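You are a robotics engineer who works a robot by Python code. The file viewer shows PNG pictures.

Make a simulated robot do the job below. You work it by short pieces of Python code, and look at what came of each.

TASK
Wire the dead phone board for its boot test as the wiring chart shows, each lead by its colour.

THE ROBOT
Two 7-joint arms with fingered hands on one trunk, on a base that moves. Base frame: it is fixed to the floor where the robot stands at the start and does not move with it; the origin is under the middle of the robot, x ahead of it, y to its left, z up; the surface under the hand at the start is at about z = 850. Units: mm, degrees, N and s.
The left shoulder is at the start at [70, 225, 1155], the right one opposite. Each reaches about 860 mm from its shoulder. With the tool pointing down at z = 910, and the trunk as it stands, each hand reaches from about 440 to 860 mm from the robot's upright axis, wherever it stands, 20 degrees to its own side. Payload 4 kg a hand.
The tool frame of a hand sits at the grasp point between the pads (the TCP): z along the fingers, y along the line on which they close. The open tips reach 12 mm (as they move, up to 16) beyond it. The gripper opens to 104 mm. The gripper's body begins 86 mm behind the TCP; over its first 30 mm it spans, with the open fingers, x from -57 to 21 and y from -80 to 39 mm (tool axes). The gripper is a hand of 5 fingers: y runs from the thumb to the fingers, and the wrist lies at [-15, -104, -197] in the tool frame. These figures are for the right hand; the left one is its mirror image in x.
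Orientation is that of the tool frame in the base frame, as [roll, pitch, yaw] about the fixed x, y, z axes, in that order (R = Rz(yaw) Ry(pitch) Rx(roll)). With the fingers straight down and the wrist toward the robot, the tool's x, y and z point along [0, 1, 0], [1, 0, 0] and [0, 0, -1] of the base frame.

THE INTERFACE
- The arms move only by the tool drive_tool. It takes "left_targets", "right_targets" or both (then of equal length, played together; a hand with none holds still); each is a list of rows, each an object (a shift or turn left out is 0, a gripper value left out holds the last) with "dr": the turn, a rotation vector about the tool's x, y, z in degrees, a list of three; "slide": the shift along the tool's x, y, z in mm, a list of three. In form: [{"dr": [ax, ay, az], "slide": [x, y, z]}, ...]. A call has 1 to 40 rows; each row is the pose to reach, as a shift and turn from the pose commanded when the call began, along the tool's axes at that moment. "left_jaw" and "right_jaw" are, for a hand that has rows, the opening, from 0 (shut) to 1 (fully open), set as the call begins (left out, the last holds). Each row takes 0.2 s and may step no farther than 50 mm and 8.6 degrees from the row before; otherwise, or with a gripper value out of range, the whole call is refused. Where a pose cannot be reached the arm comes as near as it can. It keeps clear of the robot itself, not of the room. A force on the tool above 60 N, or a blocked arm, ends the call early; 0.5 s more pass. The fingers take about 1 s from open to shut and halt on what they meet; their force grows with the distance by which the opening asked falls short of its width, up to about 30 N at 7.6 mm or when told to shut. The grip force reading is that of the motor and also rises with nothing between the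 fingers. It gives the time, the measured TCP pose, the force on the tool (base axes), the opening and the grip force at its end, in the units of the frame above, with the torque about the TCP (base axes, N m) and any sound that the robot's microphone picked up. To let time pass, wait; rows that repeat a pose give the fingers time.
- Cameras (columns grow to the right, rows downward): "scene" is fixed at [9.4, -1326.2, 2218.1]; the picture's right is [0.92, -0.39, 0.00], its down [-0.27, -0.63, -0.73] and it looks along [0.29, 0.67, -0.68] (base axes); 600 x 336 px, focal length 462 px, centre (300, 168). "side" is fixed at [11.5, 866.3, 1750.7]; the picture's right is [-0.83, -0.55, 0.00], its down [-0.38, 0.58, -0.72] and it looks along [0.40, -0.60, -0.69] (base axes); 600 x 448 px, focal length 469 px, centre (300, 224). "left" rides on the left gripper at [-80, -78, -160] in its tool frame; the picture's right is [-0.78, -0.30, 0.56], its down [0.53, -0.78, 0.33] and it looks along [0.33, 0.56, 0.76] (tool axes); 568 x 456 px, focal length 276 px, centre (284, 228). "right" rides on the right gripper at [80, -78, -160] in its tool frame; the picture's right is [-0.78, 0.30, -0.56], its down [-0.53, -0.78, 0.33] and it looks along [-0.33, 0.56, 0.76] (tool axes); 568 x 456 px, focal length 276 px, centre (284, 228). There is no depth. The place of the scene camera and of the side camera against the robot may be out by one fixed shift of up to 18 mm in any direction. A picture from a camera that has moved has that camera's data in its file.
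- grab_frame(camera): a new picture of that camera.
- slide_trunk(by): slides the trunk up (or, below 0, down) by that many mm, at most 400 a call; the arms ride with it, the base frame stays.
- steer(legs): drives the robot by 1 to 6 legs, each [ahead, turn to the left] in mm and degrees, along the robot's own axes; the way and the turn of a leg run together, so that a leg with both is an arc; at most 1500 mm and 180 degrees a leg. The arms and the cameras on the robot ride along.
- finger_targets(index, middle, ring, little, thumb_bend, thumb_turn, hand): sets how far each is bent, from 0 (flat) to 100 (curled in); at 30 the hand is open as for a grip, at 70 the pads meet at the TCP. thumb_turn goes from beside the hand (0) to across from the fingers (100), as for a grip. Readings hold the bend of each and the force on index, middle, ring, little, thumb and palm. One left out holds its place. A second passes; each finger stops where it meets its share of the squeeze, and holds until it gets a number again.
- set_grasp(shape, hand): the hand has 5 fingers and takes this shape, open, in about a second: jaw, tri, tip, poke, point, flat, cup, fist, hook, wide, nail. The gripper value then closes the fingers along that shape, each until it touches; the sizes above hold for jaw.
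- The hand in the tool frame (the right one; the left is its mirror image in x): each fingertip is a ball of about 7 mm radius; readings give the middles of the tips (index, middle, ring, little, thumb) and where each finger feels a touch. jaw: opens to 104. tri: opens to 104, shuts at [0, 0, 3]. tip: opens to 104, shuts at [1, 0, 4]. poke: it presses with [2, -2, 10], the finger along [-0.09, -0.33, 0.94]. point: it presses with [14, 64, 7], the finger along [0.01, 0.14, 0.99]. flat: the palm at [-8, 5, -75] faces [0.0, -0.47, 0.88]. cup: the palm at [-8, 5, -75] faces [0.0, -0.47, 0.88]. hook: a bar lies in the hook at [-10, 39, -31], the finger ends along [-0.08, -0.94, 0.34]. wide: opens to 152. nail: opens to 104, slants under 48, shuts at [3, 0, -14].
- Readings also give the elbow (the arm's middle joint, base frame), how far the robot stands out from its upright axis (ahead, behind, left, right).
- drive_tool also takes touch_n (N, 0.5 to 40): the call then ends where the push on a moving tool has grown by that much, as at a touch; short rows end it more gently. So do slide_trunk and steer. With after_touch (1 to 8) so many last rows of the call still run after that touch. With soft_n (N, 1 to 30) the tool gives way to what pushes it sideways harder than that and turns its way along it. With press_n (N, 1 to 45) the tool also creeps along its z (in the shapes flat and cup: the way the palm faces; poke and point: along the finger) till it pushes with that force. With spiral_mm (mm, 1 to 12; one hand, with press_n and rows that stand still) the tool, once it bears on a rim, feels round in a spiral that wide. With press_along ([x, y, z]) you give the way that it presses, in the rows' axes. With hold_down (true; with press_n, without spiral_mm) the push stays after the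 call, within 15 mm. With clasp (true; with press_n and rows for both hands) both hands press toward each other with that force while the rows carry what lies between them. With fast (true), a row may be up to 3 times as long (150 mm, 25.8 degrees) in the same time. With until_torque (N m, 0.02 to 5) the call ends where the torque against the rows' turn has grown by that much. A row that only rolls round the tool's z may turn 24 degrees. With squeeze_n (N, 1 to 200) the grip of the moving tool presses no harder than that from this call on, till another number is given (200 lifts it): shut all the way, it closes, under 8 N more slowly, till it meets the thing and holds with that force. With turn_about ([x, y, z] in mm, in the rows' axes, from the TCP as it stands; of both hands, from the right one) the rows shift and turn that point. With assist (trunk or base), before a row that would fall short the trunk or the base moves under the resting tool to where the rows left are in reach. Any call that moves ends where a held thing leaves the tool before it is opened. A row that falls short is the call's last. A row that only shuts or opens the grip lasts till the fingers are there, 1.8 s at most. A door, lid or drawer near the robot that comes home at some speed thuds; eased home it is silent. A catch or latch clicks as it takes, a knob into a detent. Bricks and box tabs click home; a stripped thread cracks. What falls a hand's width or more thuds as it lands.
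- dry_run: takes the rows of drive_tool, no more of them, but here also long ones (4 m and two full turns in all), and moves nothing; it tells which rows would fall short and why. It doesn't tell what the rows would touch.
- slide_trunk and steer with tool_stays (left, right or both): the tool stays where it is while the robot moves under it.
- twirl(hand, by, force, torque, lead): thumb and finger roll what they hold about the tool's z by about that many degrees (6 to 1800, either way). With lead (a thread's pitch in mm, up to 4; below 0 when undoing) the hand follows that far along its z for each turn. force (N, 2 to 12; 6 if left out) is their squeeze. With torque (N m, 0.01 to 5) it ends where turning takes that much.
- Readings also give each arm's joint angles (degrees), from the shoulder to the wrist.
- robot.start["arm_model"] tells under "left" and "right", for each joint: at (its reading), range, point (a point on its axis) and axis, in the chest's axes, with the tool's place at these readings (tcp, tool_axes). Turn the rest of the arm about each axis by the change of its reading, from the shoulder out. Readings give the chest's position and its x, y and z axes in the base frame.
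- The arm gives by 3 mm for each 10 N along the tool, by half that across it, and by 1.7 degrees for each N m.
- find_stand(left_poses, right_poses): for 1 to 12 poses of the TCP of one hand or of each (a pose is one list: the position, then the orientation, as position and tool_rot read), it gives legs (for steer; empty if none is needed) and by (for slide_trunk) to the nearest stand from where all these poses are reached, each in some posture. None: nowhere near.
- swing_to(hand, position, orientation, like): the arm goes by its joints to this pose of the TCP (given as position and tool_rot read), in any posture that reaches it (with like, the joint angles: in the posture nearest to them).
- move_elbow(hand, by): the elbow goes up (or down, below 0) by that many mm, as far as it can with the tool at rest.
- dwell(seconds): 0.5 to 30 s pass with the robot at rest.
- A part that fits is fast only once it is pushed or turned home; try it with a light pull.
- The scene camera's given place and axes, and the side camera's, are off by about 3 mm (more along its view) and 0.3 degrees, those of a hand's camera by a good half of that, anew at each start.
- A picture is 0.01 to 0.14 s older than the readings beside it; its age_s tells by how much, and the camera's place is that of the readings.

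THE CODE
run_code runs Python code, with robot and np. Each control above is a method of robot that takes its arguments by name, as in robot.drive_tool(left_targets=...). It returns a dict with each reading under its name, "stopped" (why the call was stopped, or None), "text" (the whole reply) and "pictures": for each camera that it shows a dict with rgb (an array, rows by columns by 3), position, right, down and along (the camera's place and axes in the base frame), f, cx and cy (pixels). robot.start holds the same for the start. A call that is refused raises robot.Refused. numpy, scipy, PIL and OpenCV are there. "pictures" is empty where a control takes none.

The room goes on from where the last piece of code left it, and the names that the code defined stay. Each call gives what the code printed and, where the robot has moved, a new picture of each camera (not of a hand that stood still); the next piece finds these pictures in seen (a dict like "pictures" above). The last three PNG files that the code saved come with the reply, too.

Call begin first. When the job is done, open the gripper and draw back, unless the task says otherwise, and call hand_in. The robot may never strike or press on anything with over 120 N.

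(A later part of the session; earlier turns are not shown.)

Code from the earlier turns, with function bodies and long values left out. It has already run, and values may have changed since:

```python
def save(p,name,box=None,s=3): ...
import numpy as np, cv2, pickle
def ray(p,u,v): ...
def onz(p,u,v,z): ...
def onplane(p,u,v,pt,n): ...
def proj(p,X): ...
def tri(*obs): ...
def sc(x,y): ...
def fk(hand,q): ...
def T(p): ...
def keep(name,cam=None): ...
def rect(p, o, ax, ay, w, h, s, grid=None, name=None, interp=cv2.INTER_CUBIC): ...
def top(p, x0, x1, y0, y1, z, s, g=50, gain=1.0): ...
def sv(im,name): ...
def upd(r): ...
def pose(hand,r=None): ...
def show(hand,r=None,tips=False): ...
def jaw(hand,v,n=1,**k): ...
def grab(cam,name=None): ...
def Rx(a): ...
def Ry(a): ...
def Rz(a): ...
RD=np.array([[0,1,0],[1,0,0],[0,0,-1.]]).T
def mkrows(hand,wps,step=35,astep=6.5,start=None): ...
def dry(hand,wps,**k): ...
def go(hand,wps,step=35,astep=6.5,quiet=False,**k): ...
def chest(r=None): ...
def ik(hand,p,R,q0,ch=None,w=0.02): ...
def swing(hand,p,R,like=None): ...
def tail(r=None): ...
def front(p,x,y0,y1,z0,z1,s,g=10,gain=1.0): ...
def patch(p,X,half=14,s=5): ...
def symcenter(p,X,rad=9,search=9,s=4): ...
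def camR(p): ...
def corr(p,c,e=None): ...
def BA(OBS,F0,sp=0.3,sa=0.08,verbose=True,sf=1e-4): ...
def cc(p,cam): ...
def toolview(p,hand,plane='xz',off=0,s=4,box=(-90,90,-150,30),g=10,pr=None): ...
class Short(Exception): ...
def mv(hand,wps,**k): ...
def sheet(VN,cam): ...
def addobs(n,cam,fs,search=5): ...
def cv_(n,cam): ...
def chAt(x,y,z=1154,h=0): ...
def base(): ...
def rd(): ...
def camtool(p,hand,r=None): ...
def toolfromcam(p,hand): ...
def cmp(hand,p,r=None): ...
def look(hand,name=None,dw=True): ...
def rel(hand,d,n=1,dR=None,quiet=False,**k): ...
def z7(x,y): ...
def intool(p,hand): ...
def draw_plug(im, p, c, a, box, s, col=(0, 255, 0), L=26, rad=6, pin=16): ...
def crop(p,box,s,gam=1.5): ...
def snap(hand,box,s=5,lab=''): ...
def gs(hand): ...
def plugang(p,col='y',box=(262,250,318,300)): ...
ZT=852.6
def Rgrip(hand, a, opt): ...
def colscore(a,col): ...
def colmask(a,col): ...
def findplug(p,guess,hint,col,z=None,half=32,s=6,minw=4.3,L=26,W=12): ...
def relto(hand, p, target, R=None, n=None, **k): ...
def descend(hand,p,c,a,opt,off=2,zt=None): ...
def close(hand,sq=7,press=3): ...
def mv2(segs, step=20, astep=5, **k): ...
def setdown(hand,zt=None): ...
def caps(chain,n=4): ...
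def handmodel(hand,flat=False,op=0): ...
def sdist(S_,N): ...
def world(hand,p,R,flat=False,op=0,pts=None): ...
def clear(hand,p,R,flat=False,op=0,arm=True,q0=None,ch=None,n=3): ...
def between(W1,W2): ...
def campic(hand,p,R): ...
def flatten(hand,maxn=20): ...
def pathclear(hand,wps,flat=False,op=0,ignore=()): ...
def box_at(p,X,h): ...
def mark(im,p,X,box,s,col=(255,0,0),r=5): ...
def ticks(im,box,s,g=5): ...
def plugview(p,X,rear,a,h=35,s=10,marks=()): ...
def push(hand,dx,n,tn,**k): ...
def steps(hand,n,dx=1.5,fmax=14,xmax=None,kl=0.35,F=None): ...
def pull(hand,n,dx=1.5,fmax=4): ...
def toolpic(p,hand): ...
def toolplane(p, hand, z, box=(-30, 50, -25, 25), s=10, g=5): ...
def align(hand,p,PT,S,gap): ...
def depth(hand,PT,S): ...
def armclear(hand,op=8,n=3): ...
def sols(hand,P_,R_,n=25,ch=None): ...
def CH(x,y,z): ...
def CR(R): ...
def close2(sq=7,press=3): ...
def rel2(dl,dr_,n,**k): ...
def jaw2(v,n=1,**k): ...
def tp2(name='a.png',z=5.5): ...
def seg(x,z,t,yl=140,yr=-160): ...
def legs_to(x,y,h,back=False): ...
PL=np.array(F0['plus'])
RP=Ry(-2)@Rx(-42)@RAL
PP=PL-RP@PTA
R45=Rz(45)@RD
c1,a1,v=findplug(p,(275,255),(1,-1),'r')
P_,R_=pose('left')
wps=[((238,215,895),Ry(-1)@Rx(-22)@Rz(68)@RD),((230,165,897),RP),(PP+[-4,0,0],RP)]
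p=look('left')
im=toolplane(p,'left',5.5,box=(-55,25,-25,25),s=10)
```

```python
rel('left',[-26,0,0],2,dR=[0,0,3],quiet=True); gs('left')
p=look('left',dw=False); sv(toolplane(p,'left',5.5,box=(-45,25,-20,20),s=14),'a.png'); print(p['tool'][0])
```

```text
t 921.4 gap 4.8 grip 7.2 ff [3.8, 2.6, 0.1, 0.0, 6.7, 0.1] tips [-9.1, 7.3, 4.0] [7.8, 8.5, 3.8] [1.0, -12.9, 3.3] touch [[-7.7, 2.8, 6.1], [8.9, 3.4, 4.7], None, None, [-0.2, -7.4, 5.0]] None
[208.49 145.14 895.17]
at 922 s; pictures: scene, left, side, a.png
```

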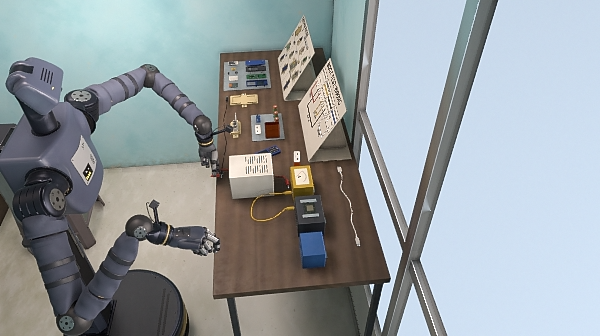

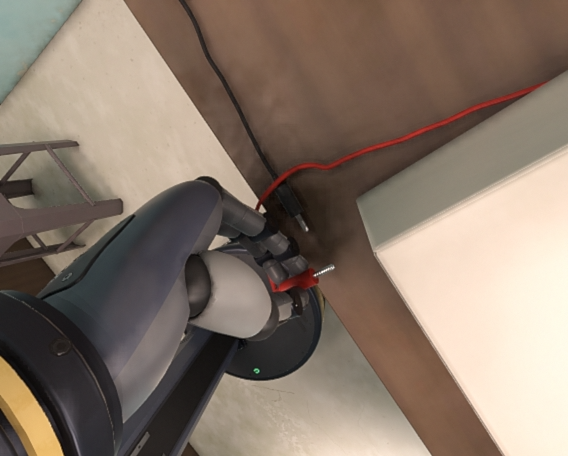

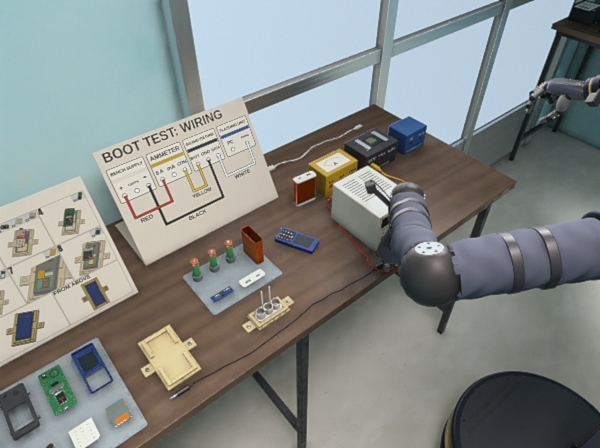

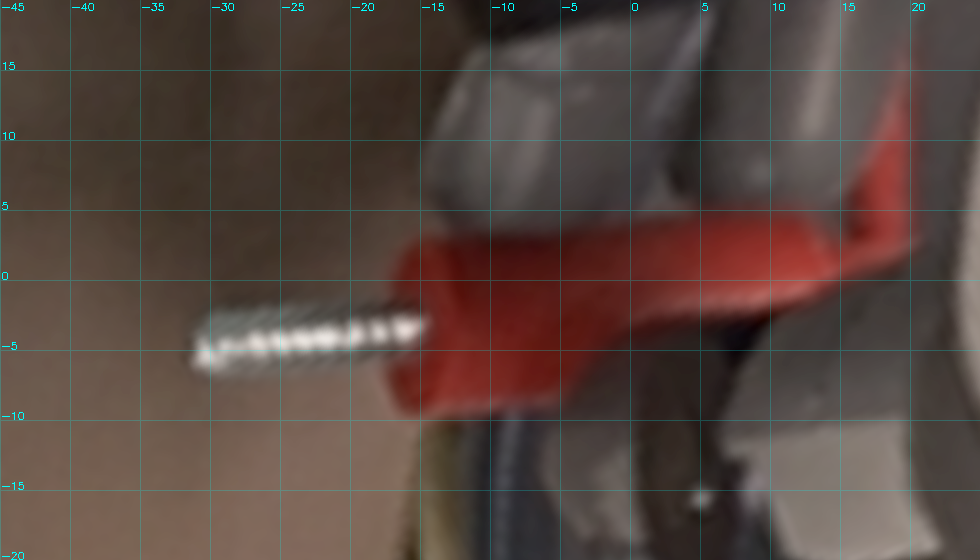

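```python
PT=np.array([-31.7,-4.6,5.5])
P0,R0=p['tool']; tip=P0+R0@PT; d=PL-tip-[3,0,0]; print(tip,d); rel('left',d,2,quiet=True)
p=look('left',dw=False); print('tip err',p['tool'][0]+p['tool'][1]@PT-PL, depth('left',PT,PL))
P0,R0=p['tool']; d=PL-(P0+R0@PT); 
if np.linalg.norm(d[1:])>0.7: rel('left',[0,d[1]*0.8,d[2]*0.8],1,quiet=True)
r=push('left',11,11,3.0); print(depth('left',PT,PL))
```

```text
[240.52 139.59 895.15] [28.5   0.96 -0.66]
tip err [-2.8  -0.31 -0.94] [-3.2  -1.17 -0.98]
moved [5.48 0.24 0.4 ] at [240.4 146.2 896.1] F [-1.38  0.72 -0.5 ] | stop []
t 927.1 gap 4.8 grip 7.5 ff [3.7, 2.9, 0.0, 0.0, 6.5, 0.1] tips [-9.1, 7.3, 4.0] [7.8, 8.5, 3.8] [1.0, -12.9, 3.3] touch [[-7.8, 1.3, 4.7], [8.9, 3.5, 5.9], None, None, [0.8, -7.9, 5.2]] stopped in row 8 (left hand): the force on the tool changed by as much as was asked; the commanded pose now lies on the row's line, as far along as the tool got
[0.41 0.12 1.55]
at 927 s; pictures: scene, left, side
```

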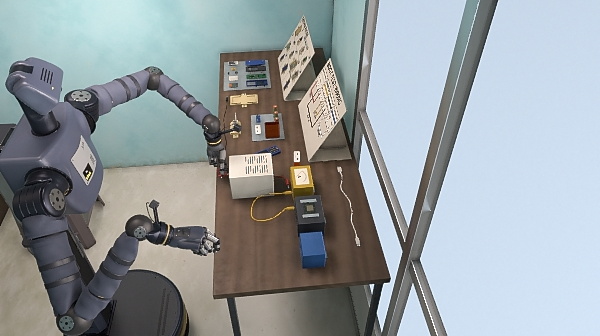

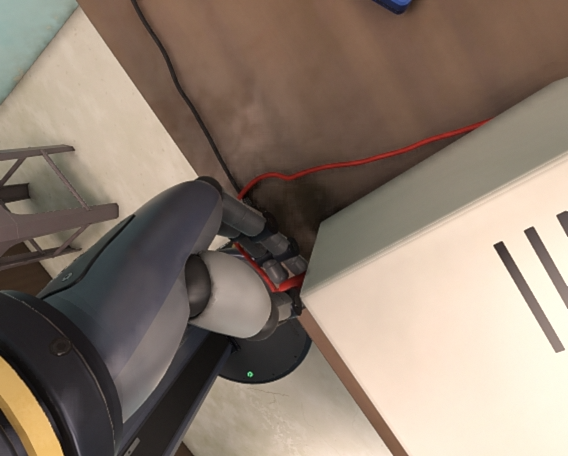

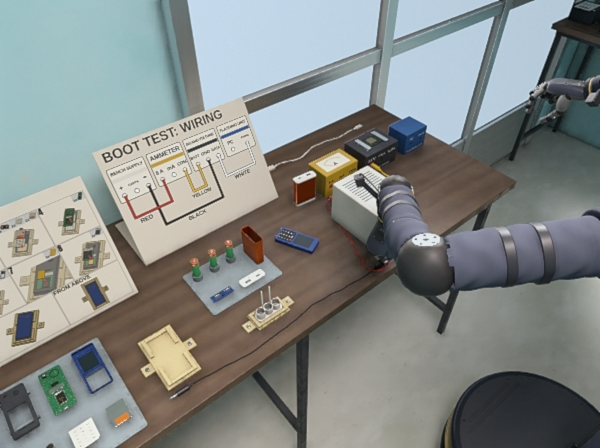

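```python
Rv=Rz(35)@Ry(-45)@RD
print(clear('right',np.array([310,-32,945.]),Rv,op=8)[:3])
mv('right',[((310,-32,945),Rv)],step=45,astep=8); gs('left')
pr=look('right',dw=False)
P_,R_=pose('left'); tip=P_+R_@PT
b=box_at(pr,PL-[8,0,0],28); im=crop(pr,b,14,1.3)
for m in (PL,): mark(im,pr,m,b,14)
ticks(im,b,14); sv(im,'a.png'); print(proj(pr,PL),proj(pr,PL+[-10,0,0]),proj(pr,PL+[0,1,0]),proj(pr,PL+[0,0,1]))
```

```text
([(42.9, 'index', 'supply'), (68.4, 'thumb', 'table'), (98.9, 'thumb', 'apron')], [18.0, 7.0, -38.0, 94.0, 9.0, -21.0, 8.0], np.float64(0.0))
right t 929.9 pos [310.75 -32.25 945.1 ] x [-0.576, 0.817, 0.002] z [0.577, 0.409, -0.707] F [ 0.03 -0.1   0.1 ] gap 28.4 grip 0.1 stop None
   q [19.4, 9.4, -40.7, 93.8, 4.3, -21.0, 15.5] elbow [ -95.6  -359.91  963.7 ]
   err [ 0.75 -0.25  0.1 ] [0.08 0.06 0.2 ]
t 929.9 gap 4.7 grip 6.9 ff [3.5, 2.9, 0.0, 0.0, 6.8, 0.1] tips [-9.1, 7.3, 4.0] [9.6, 8.7, 3.7] [1.0, -12.9, 3.3] touch [[-7.8, 2.8, 5.4], [10.2, 4.0, 6.9], None, None, [-0.4, -7.8, 4.3]] None
[ 52.1  185.69] [ 36.62 182.87] [ 51.41 184.92] [ 52.75 184.61]
at 930 s; pictures: scene, right, side, a.png
```

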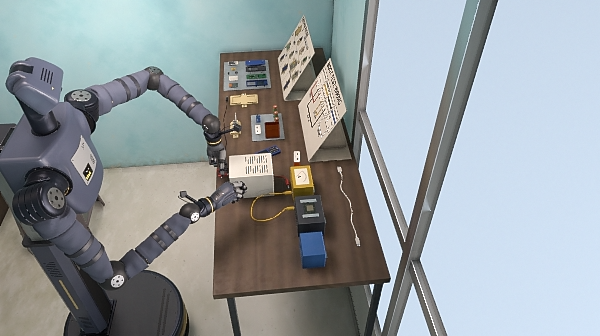

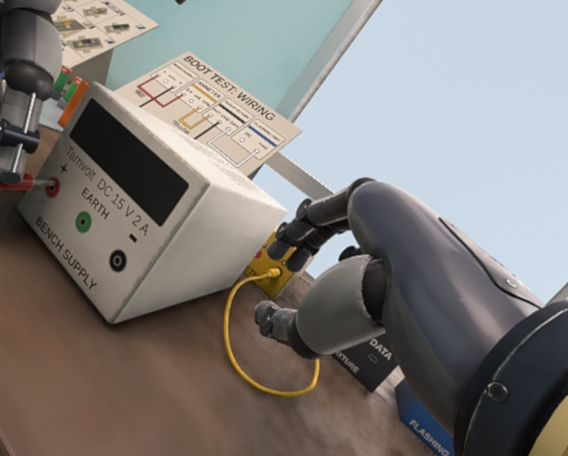

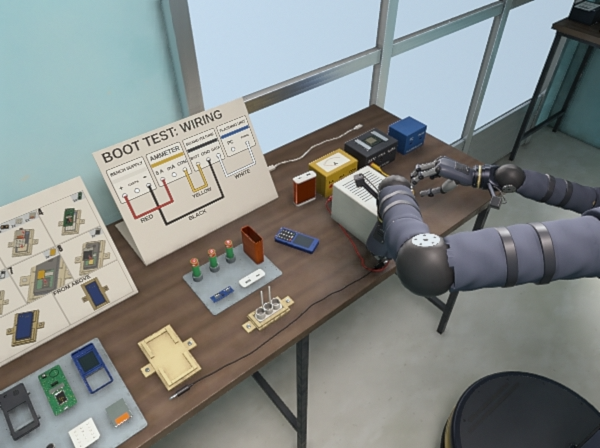

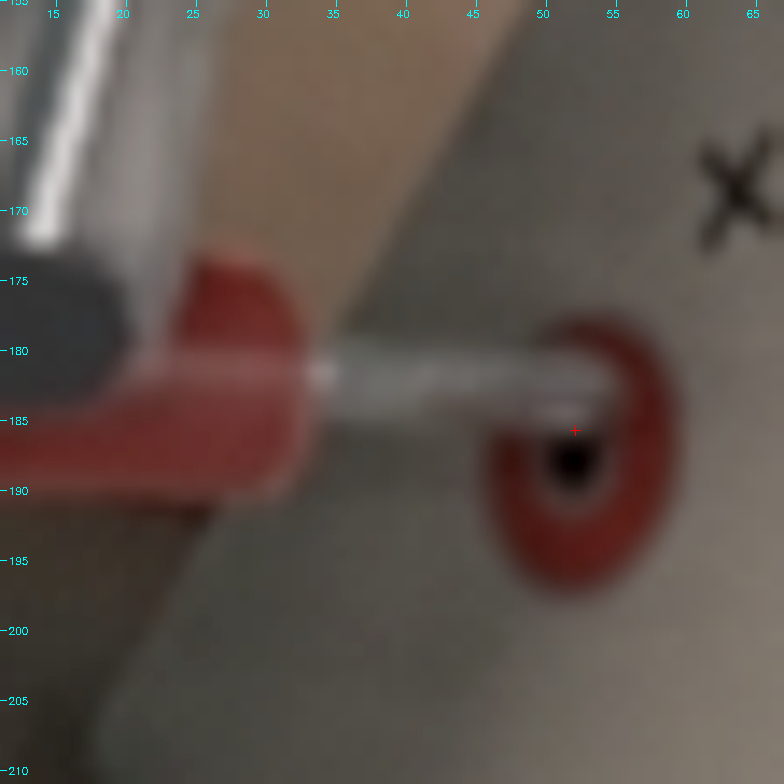

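```python
def sview(cam,S,h=28,s=14,off=8,name='a.png',gam=1.3):
    pr=look(cam,dw=False); b=box_at(pr,S-[off,0,0],h); im=crop(pr,b,s,gam); ticks(im,b,s)
    if name: sv(im,name)
    u=proj(pr,S); print('S',u,'dX',proj(pr,S+[1,0,0])-u,'dY',proj(pr,S+[0,1,0])-u,'dZ',proj(pr,S+[0,0,1])-u); return im
P_,R_=pose('left')
rows=[{'slide':(R_.T@np.array(d)).tolist()} for d in ([-2,0,0],[-2,0.3,-3.5])]
upd(robot.drive_tool(left_targets=rows)); gs('left'); print(pose('left')[0])
im=sview('right',PL)
```

```text
t 930.8 gap 4.7 grip 6.9 ff [4.0, 2.6, 0.0, 0.1, 6.6, 0.0] tips [-9.1, 7.3, 4.0] [9.6, 8.7, 3.7] [1.0, -12.9, 3.3] touch [[-7.8, 1.7, 5.3], [9.0, 4.8, 6.1], None, None, [0.8, -8.5, 5.5]] None
[239.52 148.34 892.1 ]
S [ 51.56 185.63] dX [1.48 0.27] dY [-0.69 -0.77] dZ [ 0.65 -1.09]
at 931 s; pictures: scene, left, side, a.png
```

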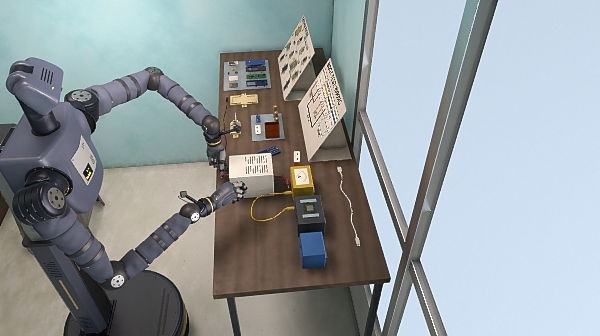

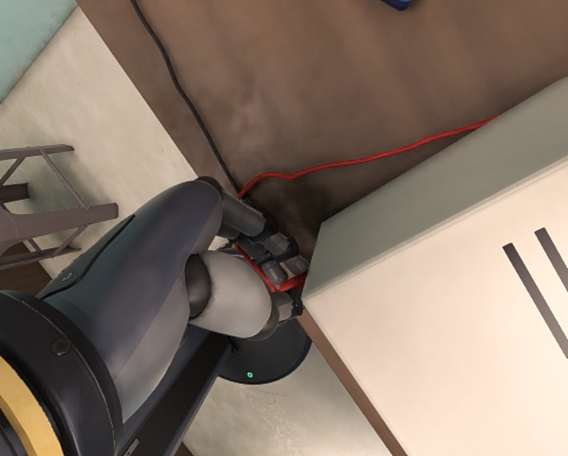

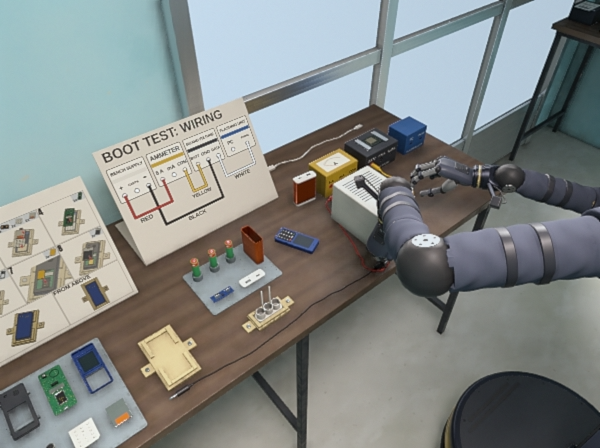

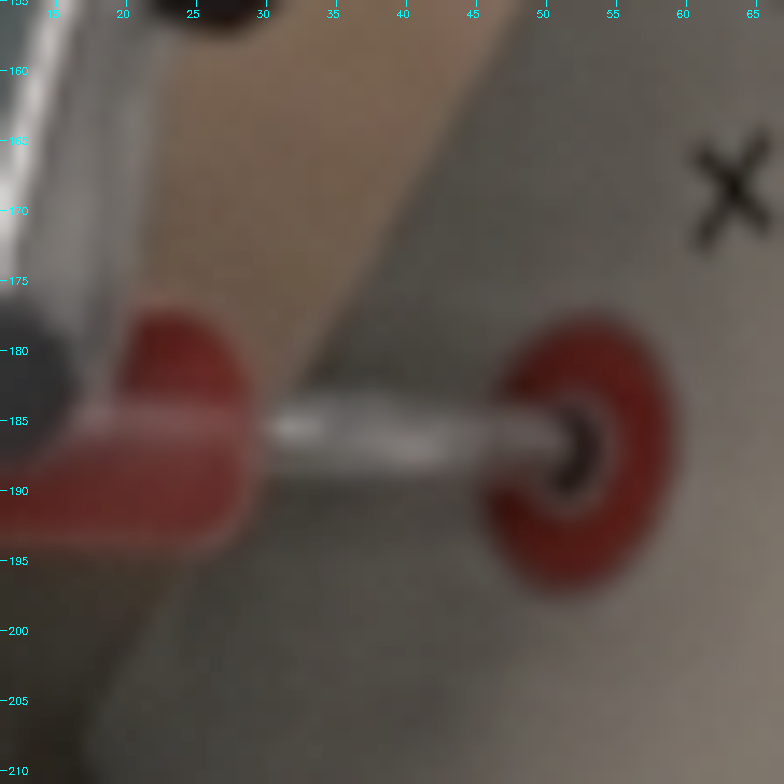

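```python
r=push('left',10,10,3.0); print(depth('left',PT,PL)); im=sview('right',PL)
```

```text
moved [ 4.01 -0.43 -1.8 ] at [243.53 147.91 890.3 ] F [-1.84 -0.15 -0.6 ] | stop []
t 932.9 gap 4.3 grip 6.6 ff [3.4, 2.9, 0.0, 0.1, 6.9, 0.0] tips [-9.1, 7.3, 4.0] [9.6, 8.7, 3.7] [1.0, -12.9, 3.3] touch [[-8.4, 1.8, 5.1], [9.4, 3.5, 5.3], None, None, [-0.6, -8.5, 4.8]] stopped in row 8 (left hand): the force on the tool changed by as much as was asked; the commanded pose now lies on the row's line, as far along as the tool got
[ 3.53  1.77 -4.17]
S [ 52.09 185.96] dX [1.47 0.27] dY [-0.69 -0.77] dZ [ 0.64 -1.08]
at 933 s; pictures: scene, left, side, a.png
```

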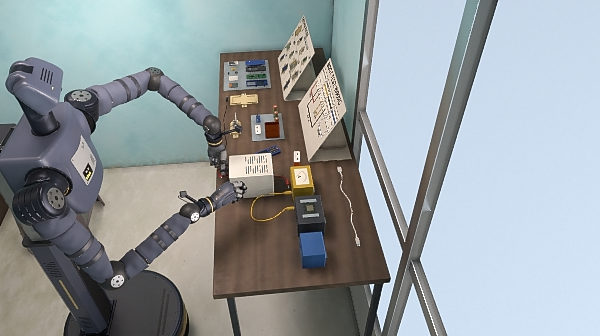

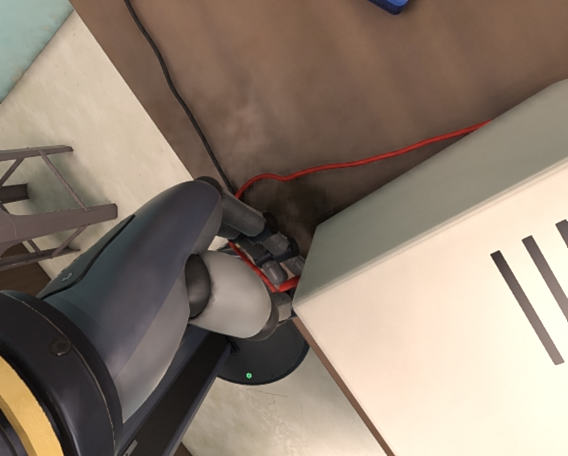

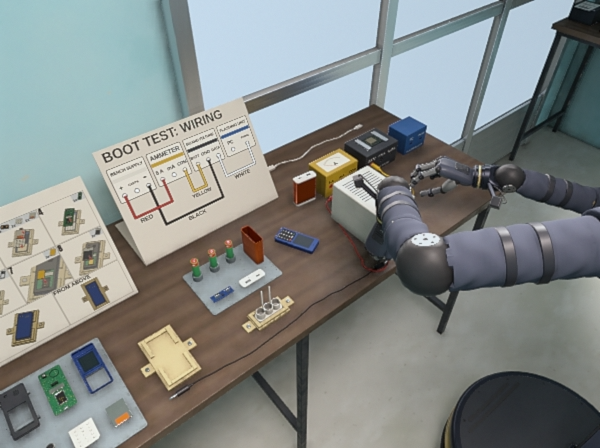

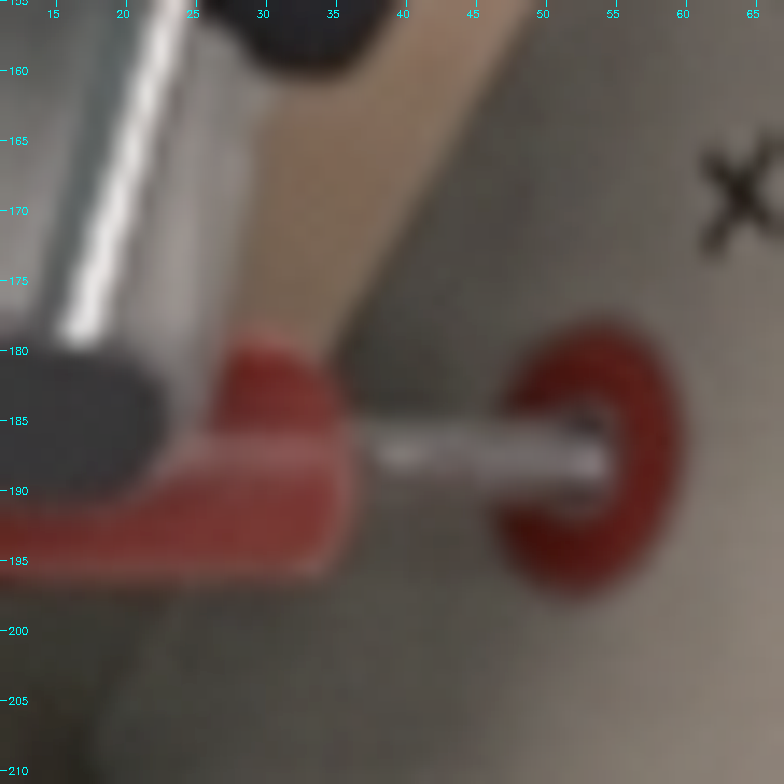

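```python
P_,R_=pose('left')
Rn=R_@Rz(-6); W,N=world('left',P_+R_@np.array([0,-3.2,-2.8])+[7,0,0],Rn); print(sdist(W,N)[:2])
rows=[{'slide':[-0.5*f,-3.2*f,-2.8*f],'dr':[0,0,-6*f]} for f in (0.33,0.66,1)]
r=upd(robot.drive_tool(left_targets=rows)); show('left'); gs('left')
im=sview('right',PL)
```

```text
[(4.4, 'thumb', 'supply'), (24.2, 'middle', 'table')]
left t 933.9 pos [243.09 147.98 896.3 ] x [-0.991, -0.127, 0.03] z [0.062, -0.66, -0.749] F [-1.16  0.69 -0.2 ] gap 3.2 grip 4.8 stop None
   q [74.6, 54.4, -95.9, 94.0, 83.9, -70.1, 138.8] elbow [   1.88  385.39 1212.6 ]
t 933.9 gap 3.2 grip 4.8 ff [2.8, 1.8, 0.0, 0.0, 4.7, 0.0] tips [-9.1, 7.3, 4.0] [9.6, 8.7, 3.7] [1.0, -12.9, 3.3] touch [[-7.0, 2.4, 7.6], [10.5, 3.6, 6.2], None, None, [0.1, -7.9, 5.6]] None
S [ 51.92 185.91] dX [1.47 0.27] dY [-0.69 -0.77] dZ [ 0.64 -1.08]
at 934 s; pictures: scene, left, side, a.png
```

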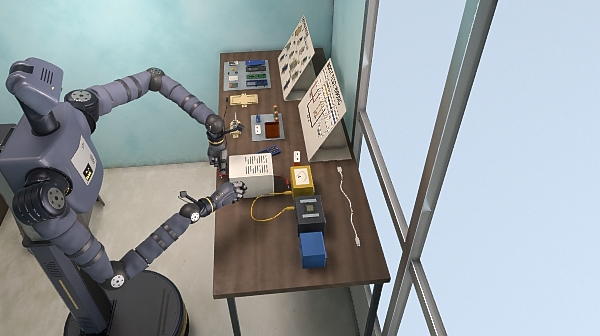

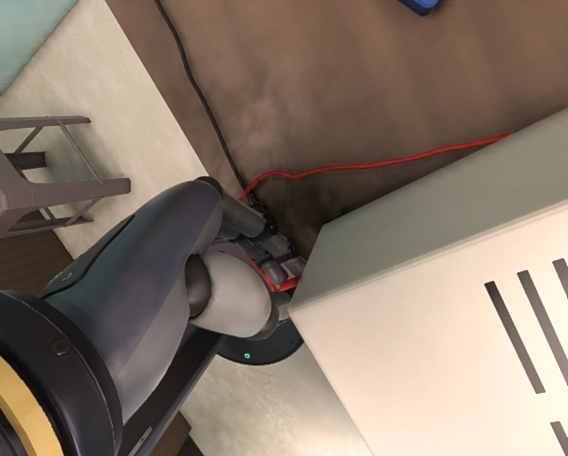

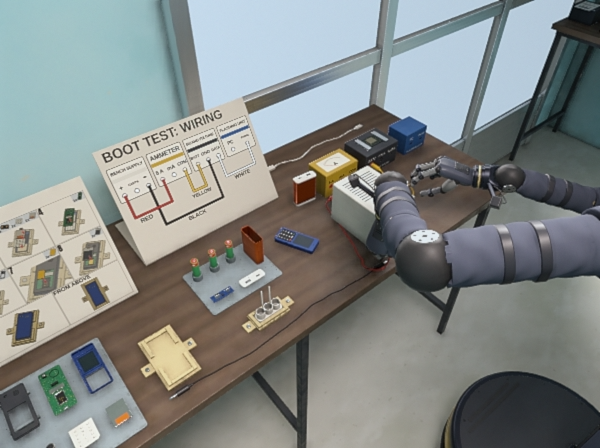

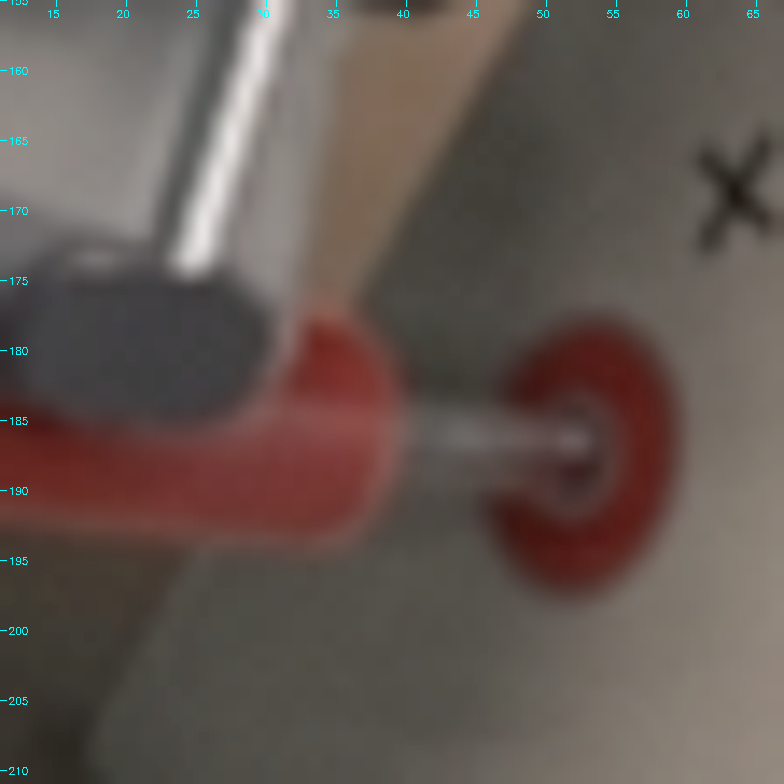

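```python
P_,R_=pose('left')
r=upd(robot.drive_tool(left_targets=[{'slide':[0,0,0.6]}],left_jaw=0,squeeze_n=12)); gs('left')
steps('left',9,1.3,9,xmax=254); gs('left'); print(depth('left',PT,PL))
im=sview('right',PL)
```

```text
t 934.6 gap 3.7 grip 5.1 ff [3.9, 1.8, 0.0, 0.0, 4.8, 0.1] tips [-8.3, 6.4, 4.4] [9.6, 8.7, 3.7] [1.0, -12.9, 3.3] touch [[-7.3, 1.7, 7.2], [8.8, 4.4, 6.3], None, None, [-0.4, -7.9, 6.1]] None
0 [243.69 147.75 896.  ] F [-3.36  1.05  0.3 ] ff [3.9, 2.0, 4.8] tipx -8.3 9.6 1.0 [] 
1 [245.3  147.62 894.2 ] F [-2.89  1.2  -0.2 ] ff [3.8, 2.0, 4.9] tipx -8.3 9.6 1.0 [] 
2 [245.76 146.82 896.4 ] F [-4.42  0.4  -0.6 ] ff [3.9, 2.0, 4.7] tipx -8.3 9.6 2.1 [] 
3 [246.97 147.31 896.4 ] F [-4.44  1.13  0.3 ] ff [3.7, 2.0, 4.8] tipx -9.6 8.9 1.7 [] 
4 [248.88 148.22 895.7 ] F [-4.53  1.42  1.3 ] ff [3.4, 1.8, 4.9] tipx -9.6 8.5 3.5 [] 
5 [250.07 150.47 897.4 ] F [-3.76  1.66  2.1 ] ff [2.2, 1.2, 3.8] tipx -8.0 9.0 1.1 [] 
6 [252.2  149.35 898.9 ] F [-1.93  1.49  1.9 ] ff [1.9, 0.7, 3.2] tipx -8.2 9.4 -1.2 [] 
7 [253.85 149.76 898.3 ] F [-1.42  1.55  1.5 ] ff [1.5, 0.9, 2.7] tipx -8.3 9.4 0.5 [] 
8 [256.22 151.23 898.9 ] F [-1.23  1.92  1.2 ] ff [0.0, 0.9, 2.9] tipx -8.3 9.1 1.6 [] 
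t 939.2 gap 1.2 grip 4.6 ff [0.0, 0.9, 0.1, 0.0, 2.9, 0.0] tips [-8.3, 3.0, 3.3] [9.1, 5.7, 2.6] [1.6, -6.3, 1.1] touch [None, [11.1, 2.2, 7.9], None, None, [-1.2, -2.9, 5.6]] None
[16.5   7.67  2.34]
S [ 52.34 186.63] dX [1.47 0.26] dY [-0.69 -0.78] dZ [ 0.65 -1.08]
at 939 s; pictures: scene, left, side, a.png
```

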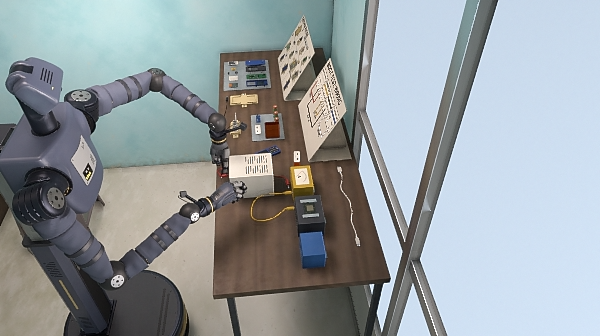

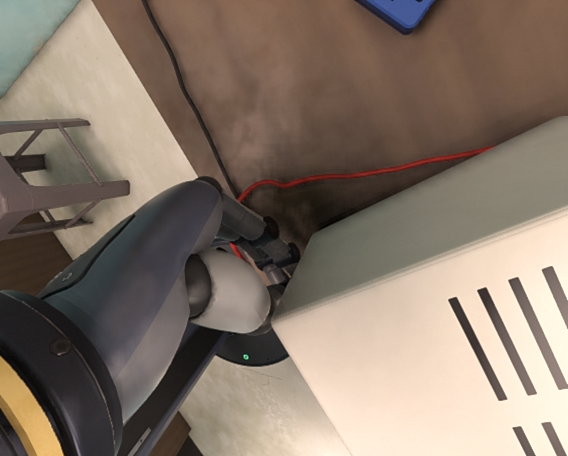

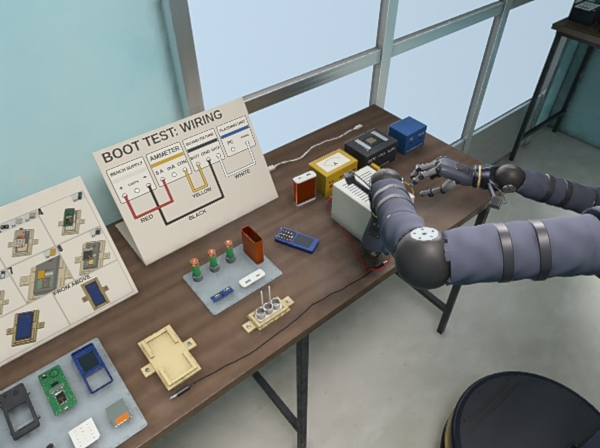

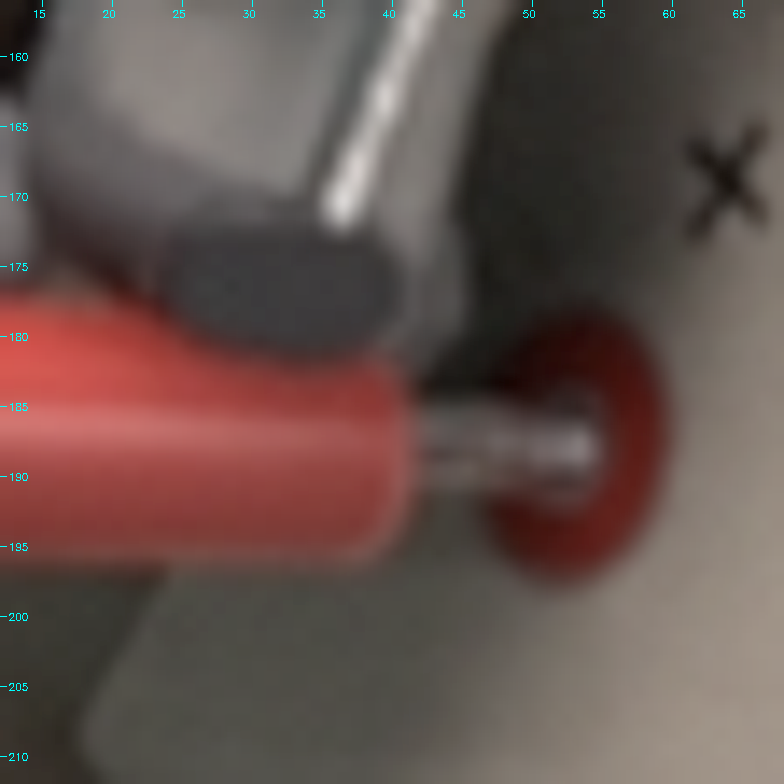

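```python
jaw('left',0.24,squeeze_n=12); gs('left')
rel('left',[-11,0,0],2,quiet=True)
im=sview('right',PL,h=40,s=10,off=14)
p=look('left',dw=False); sv(toolplane(p,'left',12,box=(-45,35,-25,25),s=10),'b.png'); print(p['tool'])
```

```text
t 940.4 gap 25.5 grip 0.0 ff [0.0, 0.0, 0.1, 0.1, 0.0, 0.0] tips [-9.9, 20.0, 3.5] [8.6, 18.5, 5.0] [0.0, -20.8, 3.5] touch None None
S [ 52.99 186.47] dX [1.46 0.26] dY [-0.69 -0.77] dZ [ 0.65 -1.08]
(array([244.48, 150.97, 898.21]), array([[-0.99, -0.12,  0.06],
       [-0.13,  0.74, -0.66],
       [ 0.03, -0.66, -0.75]]))
at 941 s; pictures: scene, left, side, a.png, b.png
```

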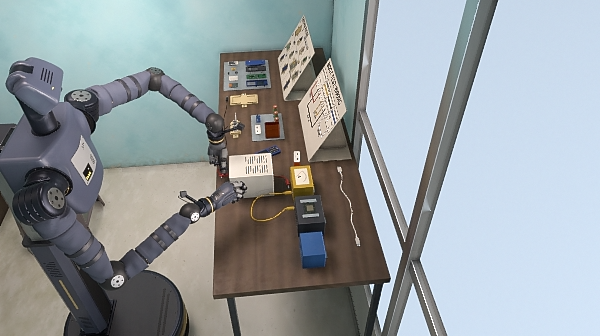

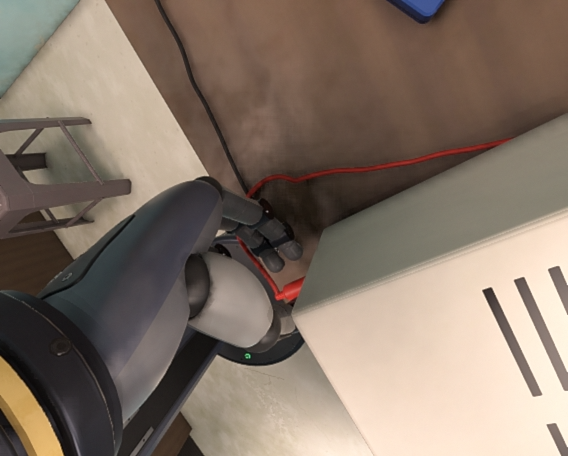

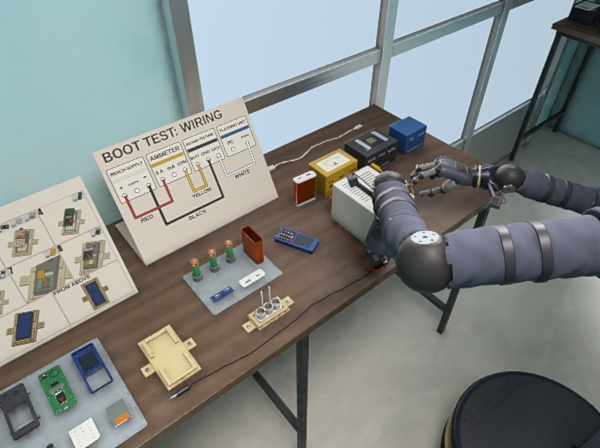

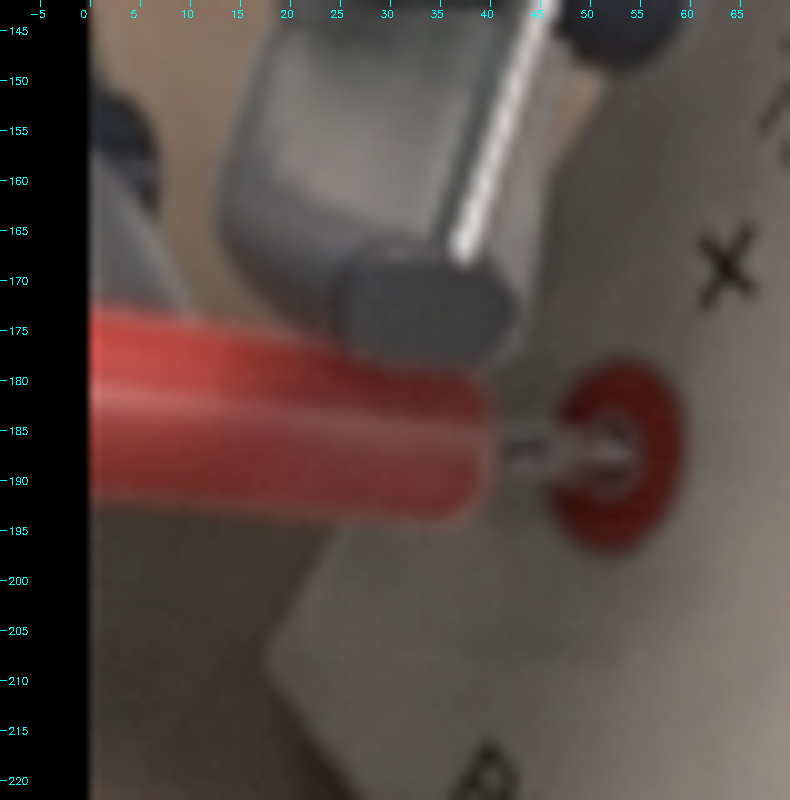

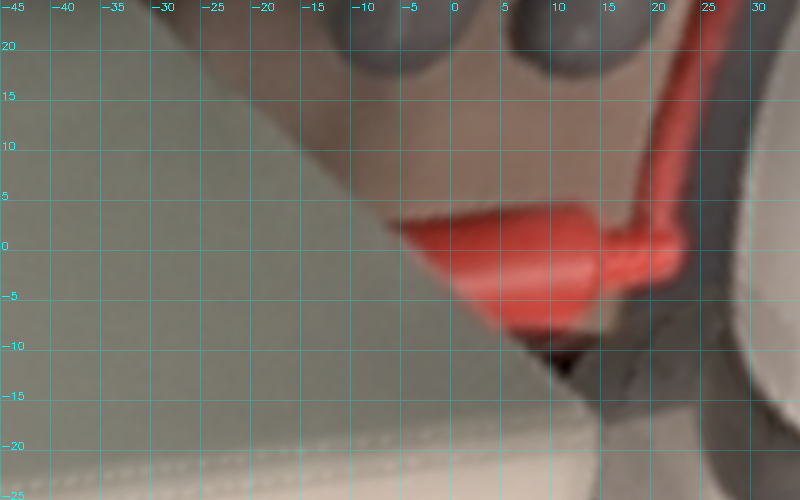

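```python
r=upd(robot.drive_tool(left_targets=[{'slide':[0.3,-0.8,3.6],'dr':[0,0,1.5]},{'slide':[0.6,-1.6,7.2],'dr':[0,0,3]}])); show('left')
jaw('left',0,n=5,squeeze_n=12); gs('left'); show('left')
im=sview('right',PL,h=40,s=10,off=14)
```

```text
left t 941.9 pos [246.32 143.33 893.8 ] x [-0.996, -0.094, 0.002] z [0.062, -0.665, -0.744] F [-0.1  -0.03 -0.6 ] gap 25.5 grip 0.0 stop None
   q [73.8, 54.7, -95.4, 95.0, 82.1, -68.7, 137.9] elbow [  -3.16  384.77 1208.9 ]
t 944.1 gap 5.3 grip 11.8 ff [5.2, 6.0, 0.0, 0.0, 11.6, 0.0] tips [-8.9, 7.4, 4.9] [8.1, 8.3, 3.8] [0.3, -13.9, 3.5] touch [[-8.2, 3.4, 3.9], [8.0, 3.7, 5.2], None, None, [0.5, -8.0, 4.3]] None
left t 944.1 pos [246.67 143.23 893.6 ] x [-0.996, -0.085, -0.0] z [0.057, -0.665, -0.744] F [-0.29 -0.09 -0.1 ] gap 5.3 grip 11.8 stop None
   q [73.8, 54.6, -95.4, 94.7, 82.2, -68.7, 137.3] elbow [  -0.35  386.17 1208.4 ]
S [ 53.52 186.79] dX [1.46 0.26] dY [-0.69 -0.77] dZ [ 0.64 -1.08]
at 944 s; pictures: scene, left, side, a.png
```

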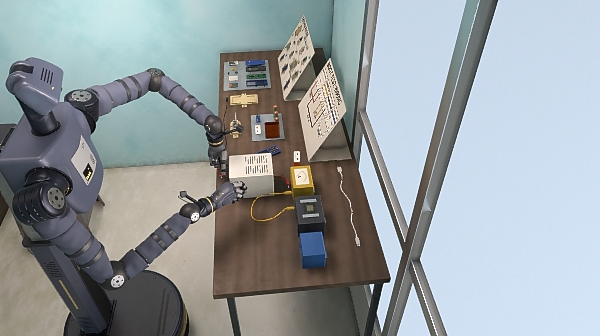

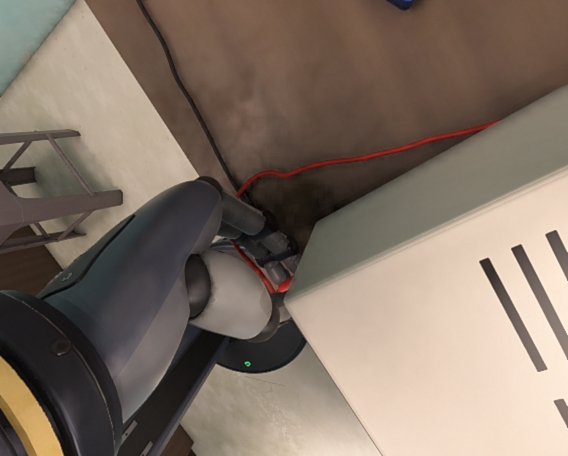

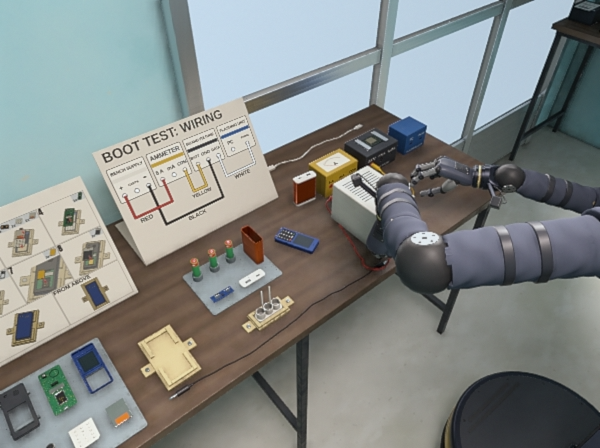

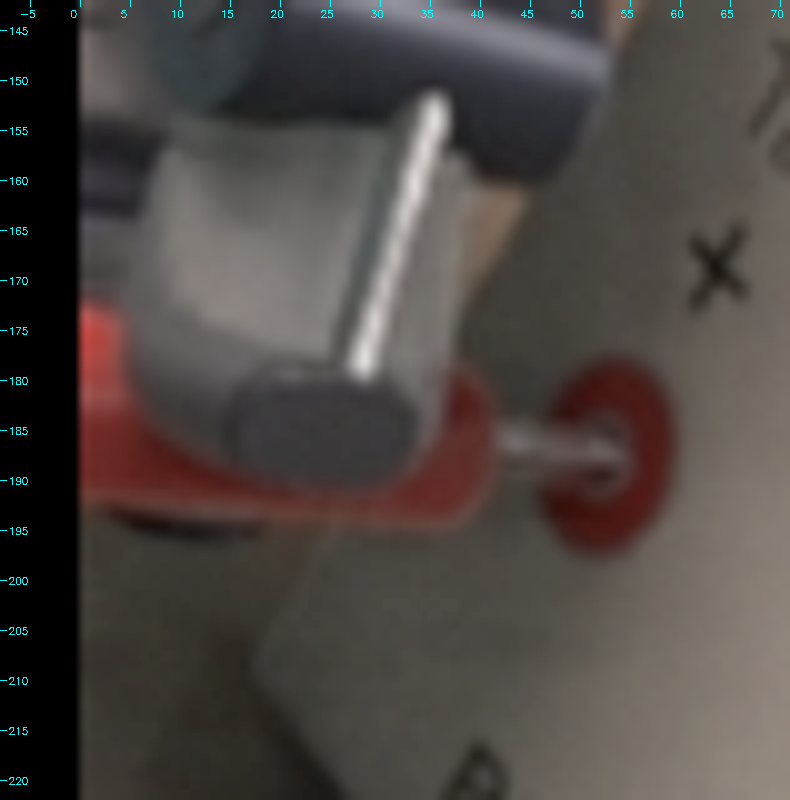

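```python
rel('left',[0,0,1.3],1,quiet=True)
steps('left',10,1.1,9,xmax=255,kl=0.2); gs('left')
im=sview('right',PL,h=40,s=10,off=14)
```

```text
0 [245.25 143.73 895.3 ] F [-1.89  0.35 -1.2 ] ff [4.7, 6.5, 11.1] tipx -7.7 8.1 0.2 [] 
1 [245.82 145.27 894.8 ] F [-2.91 -1.75  0.4 ] ff [4.4, 6.8, 11.5] tipx -7.7 8.1 0.2 [] 
2 [246.17 145.17 895.1 ] F [-3.96 -0.4   0.2 ] ff [4.8, 6.7, 11.2] tipx -7.7 8.1 0.2 [] 
3 [248.06 143.14 895.1 ] F [-4.29  0.34  0.9 ] ff [5.2, 6.9, 11.2] tipx -7.7 8.1 0.7 [] 
4 [248.9  144.14 894.6 ] F [-3.66  0.64  0.1 ] ff [5.1, 6.9, 11.1] tipx -7.7 8.1 0.7 [] 
5 [249.77 145.04 895.1 ] F [-4.31  1.07 -0.4 ] ff [4.9, 7.1, 11.0] tipx -7.7 8.1 0.7 [] 
6 [250.09 145.35 894.8 ] F [-5.24  0.36  0.9 ] ff [4.6, 7.1, 11.4] tipx -8.2 9.5 0.7 [] 
7 [251.05 145.96 896.5 ] F [-6.05  1.26  0.7 ] ff [4.9, 7.3, 11.4] tipx -8.2 7.8 0.7 [] 
8 [251.34 144.69 894.9 ] F [-7.48  0.81 -0.3 ] ff [4.8, 7.5, 11.3] tipx -8.2 7.8 0.7 [] 
9 [251.77 145.66 895.9 ] F [-7.48  0.81 -0.2 ] ff [4.9, 7.4, 11.3] tipx -8.2 9.1 0.7 [] 
t 949.4 gap 4.5 grip 12.1 ff [4.9, 7.4, 0.0, 0.1, 11.3, 0.0] tips [-8.2, 7.9, 4.3] [9.1, 7.3, 4.3] [0.7, -13.3, 2.7] touch [[-8.9, 2.7, 5.0], [9.8, 4.2, 4.9], None, None, [0.4, -8.2, 3.9]] None
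S [ 54.14 187.81] dX [1.45 0.26] dY [-0.69 -0.77] dZ [ 0.64 -1.07]
at 949 s; pictures: scene, left, side, a.png
```

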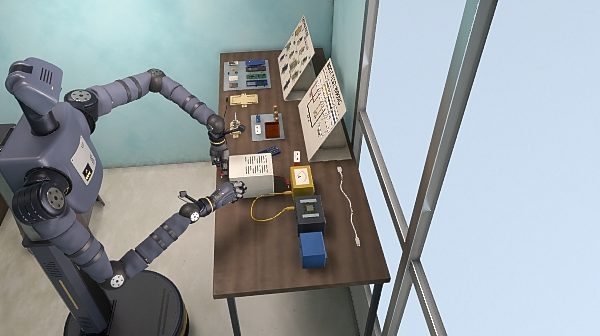

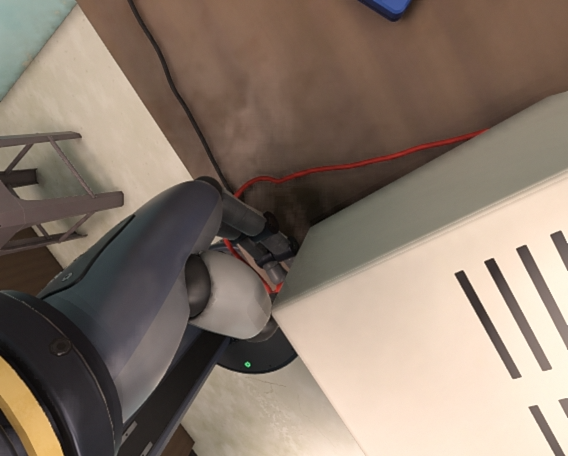

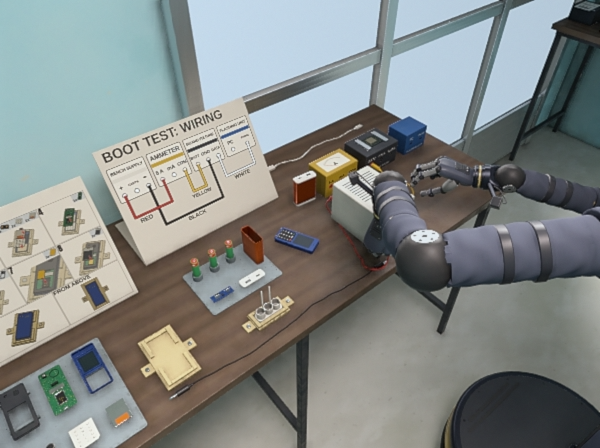

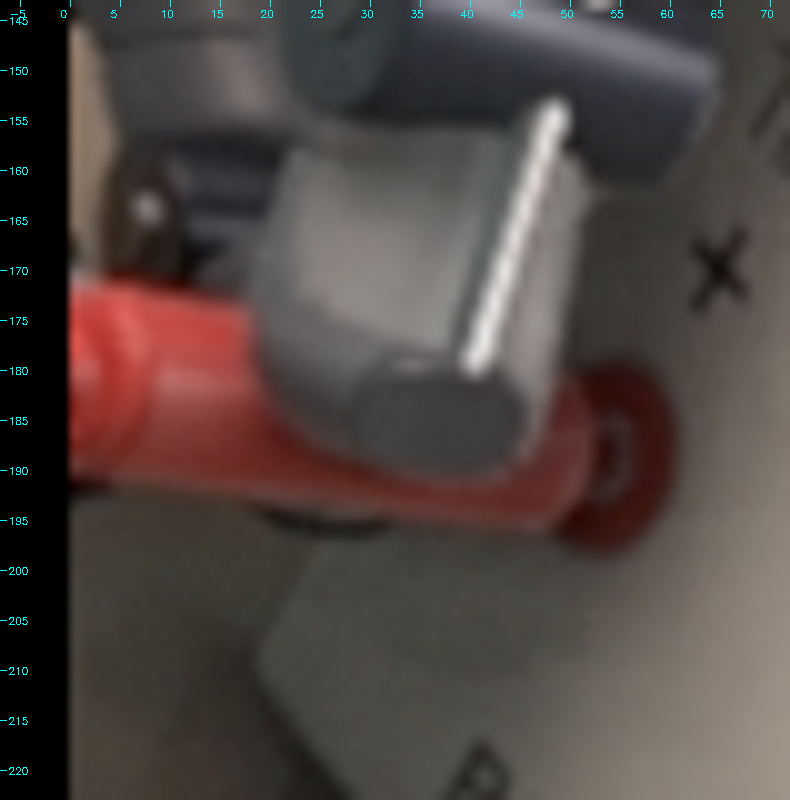

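```python
steps('left',3,1.1,10.5,xmax=256,kl=0.2); gs('left')
im1=sview('right',PL,h=30,s=10,off=10,name=None)
pull('left',7,1.5,2.6)
im2=sview('right',PL,h=30,s=10,off=10,name=None); sv(np.hstack([im1,im2]),'a.png'); gs('left')
```

```text
0 [252.02 145.21 894.9 ] F [-8.29  0.04  0.7 ] ff [4.8, 7.3, 11.9] tipx -9.6 9.1 0.7 [] 
1 [253.36 145.95 895.7 ] F [-9.71  1.58  0.5 ] ff [5.1, 7.3, 11.7] tipx -9.6 9.1 0.7 [] 
2 [254.32 146.24 895.2 ] F [-11.64   1.4    0.7 ] ff [5.0, 7.3, 11.7] tipx -9.5 9.1 0.7 [] 
t 950.9 gap 4.4 grip 11.4 ff [5.0, 7.3, 0.0, 0.1, 11.7, 0.1] tips [-9.5, 7.9, 3.2] [9.1, 7.3, 4.3] [0.7, -13.3, 2.7] touch [[-9.2, 2.5, 4.5], [8.2, 4.5, 5.3], None, None, [1.5, -8.7, 4.5]] None
S [ 54.19 188.07] dX [1.44 0.26] dY [-0.69 -0.77] dZ [ 0.64 -1.07]
0 [254.   146.25 895.4 ] F [-9.51  0.6   0.  ] tipx -9.5 9.1 0.7 [] 
1 [253.5  145.15 895.1 ] F [-6.06  0.63  0.2 ] tipx -9.5 9.1 -0.2 [] 
2 [253.41 145.12 895.3 ] F [-5.81 -0.87  1.1 ] tipx -9.5 9.1 0.1 [] 
3 [252.03 145.85 896.2 ] F [-2.39  0.93 -0.2 ] tipx -9.5 9.1 -0.8 [] 
4 [251.91 145.91 896.3 ] F [ 0.49  0.78 -1.  ] tipx -9.5 9.1 -0.8 [] 
5 [251.97 145.72 896.9 ] F [ 3.47 -0.7  -0.4 ] tipx -9.5 9.1 -0.8 [] 
S [ 52.43 186.47] dX [1.47 0.26] dY [-0.69 -0.77] dZ [ 0.64 -1.09]
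t 953.7 gap 4.4 grip 12.2 ff [4.6, 6.2, 0.0, 0.1, 10.8, 0.0] tips [-9.5, 7.9, 3.2] [9.1, 7.3, 4.3] [-0.8, -13.0, 2.3] touch [[-8.8, 2.7, 5.8], [9.0, 2.7, 4.8], None, None, [-1.2, -8.2, 4.6]] None
at 954 s; pictures: scene, side, a.png
```

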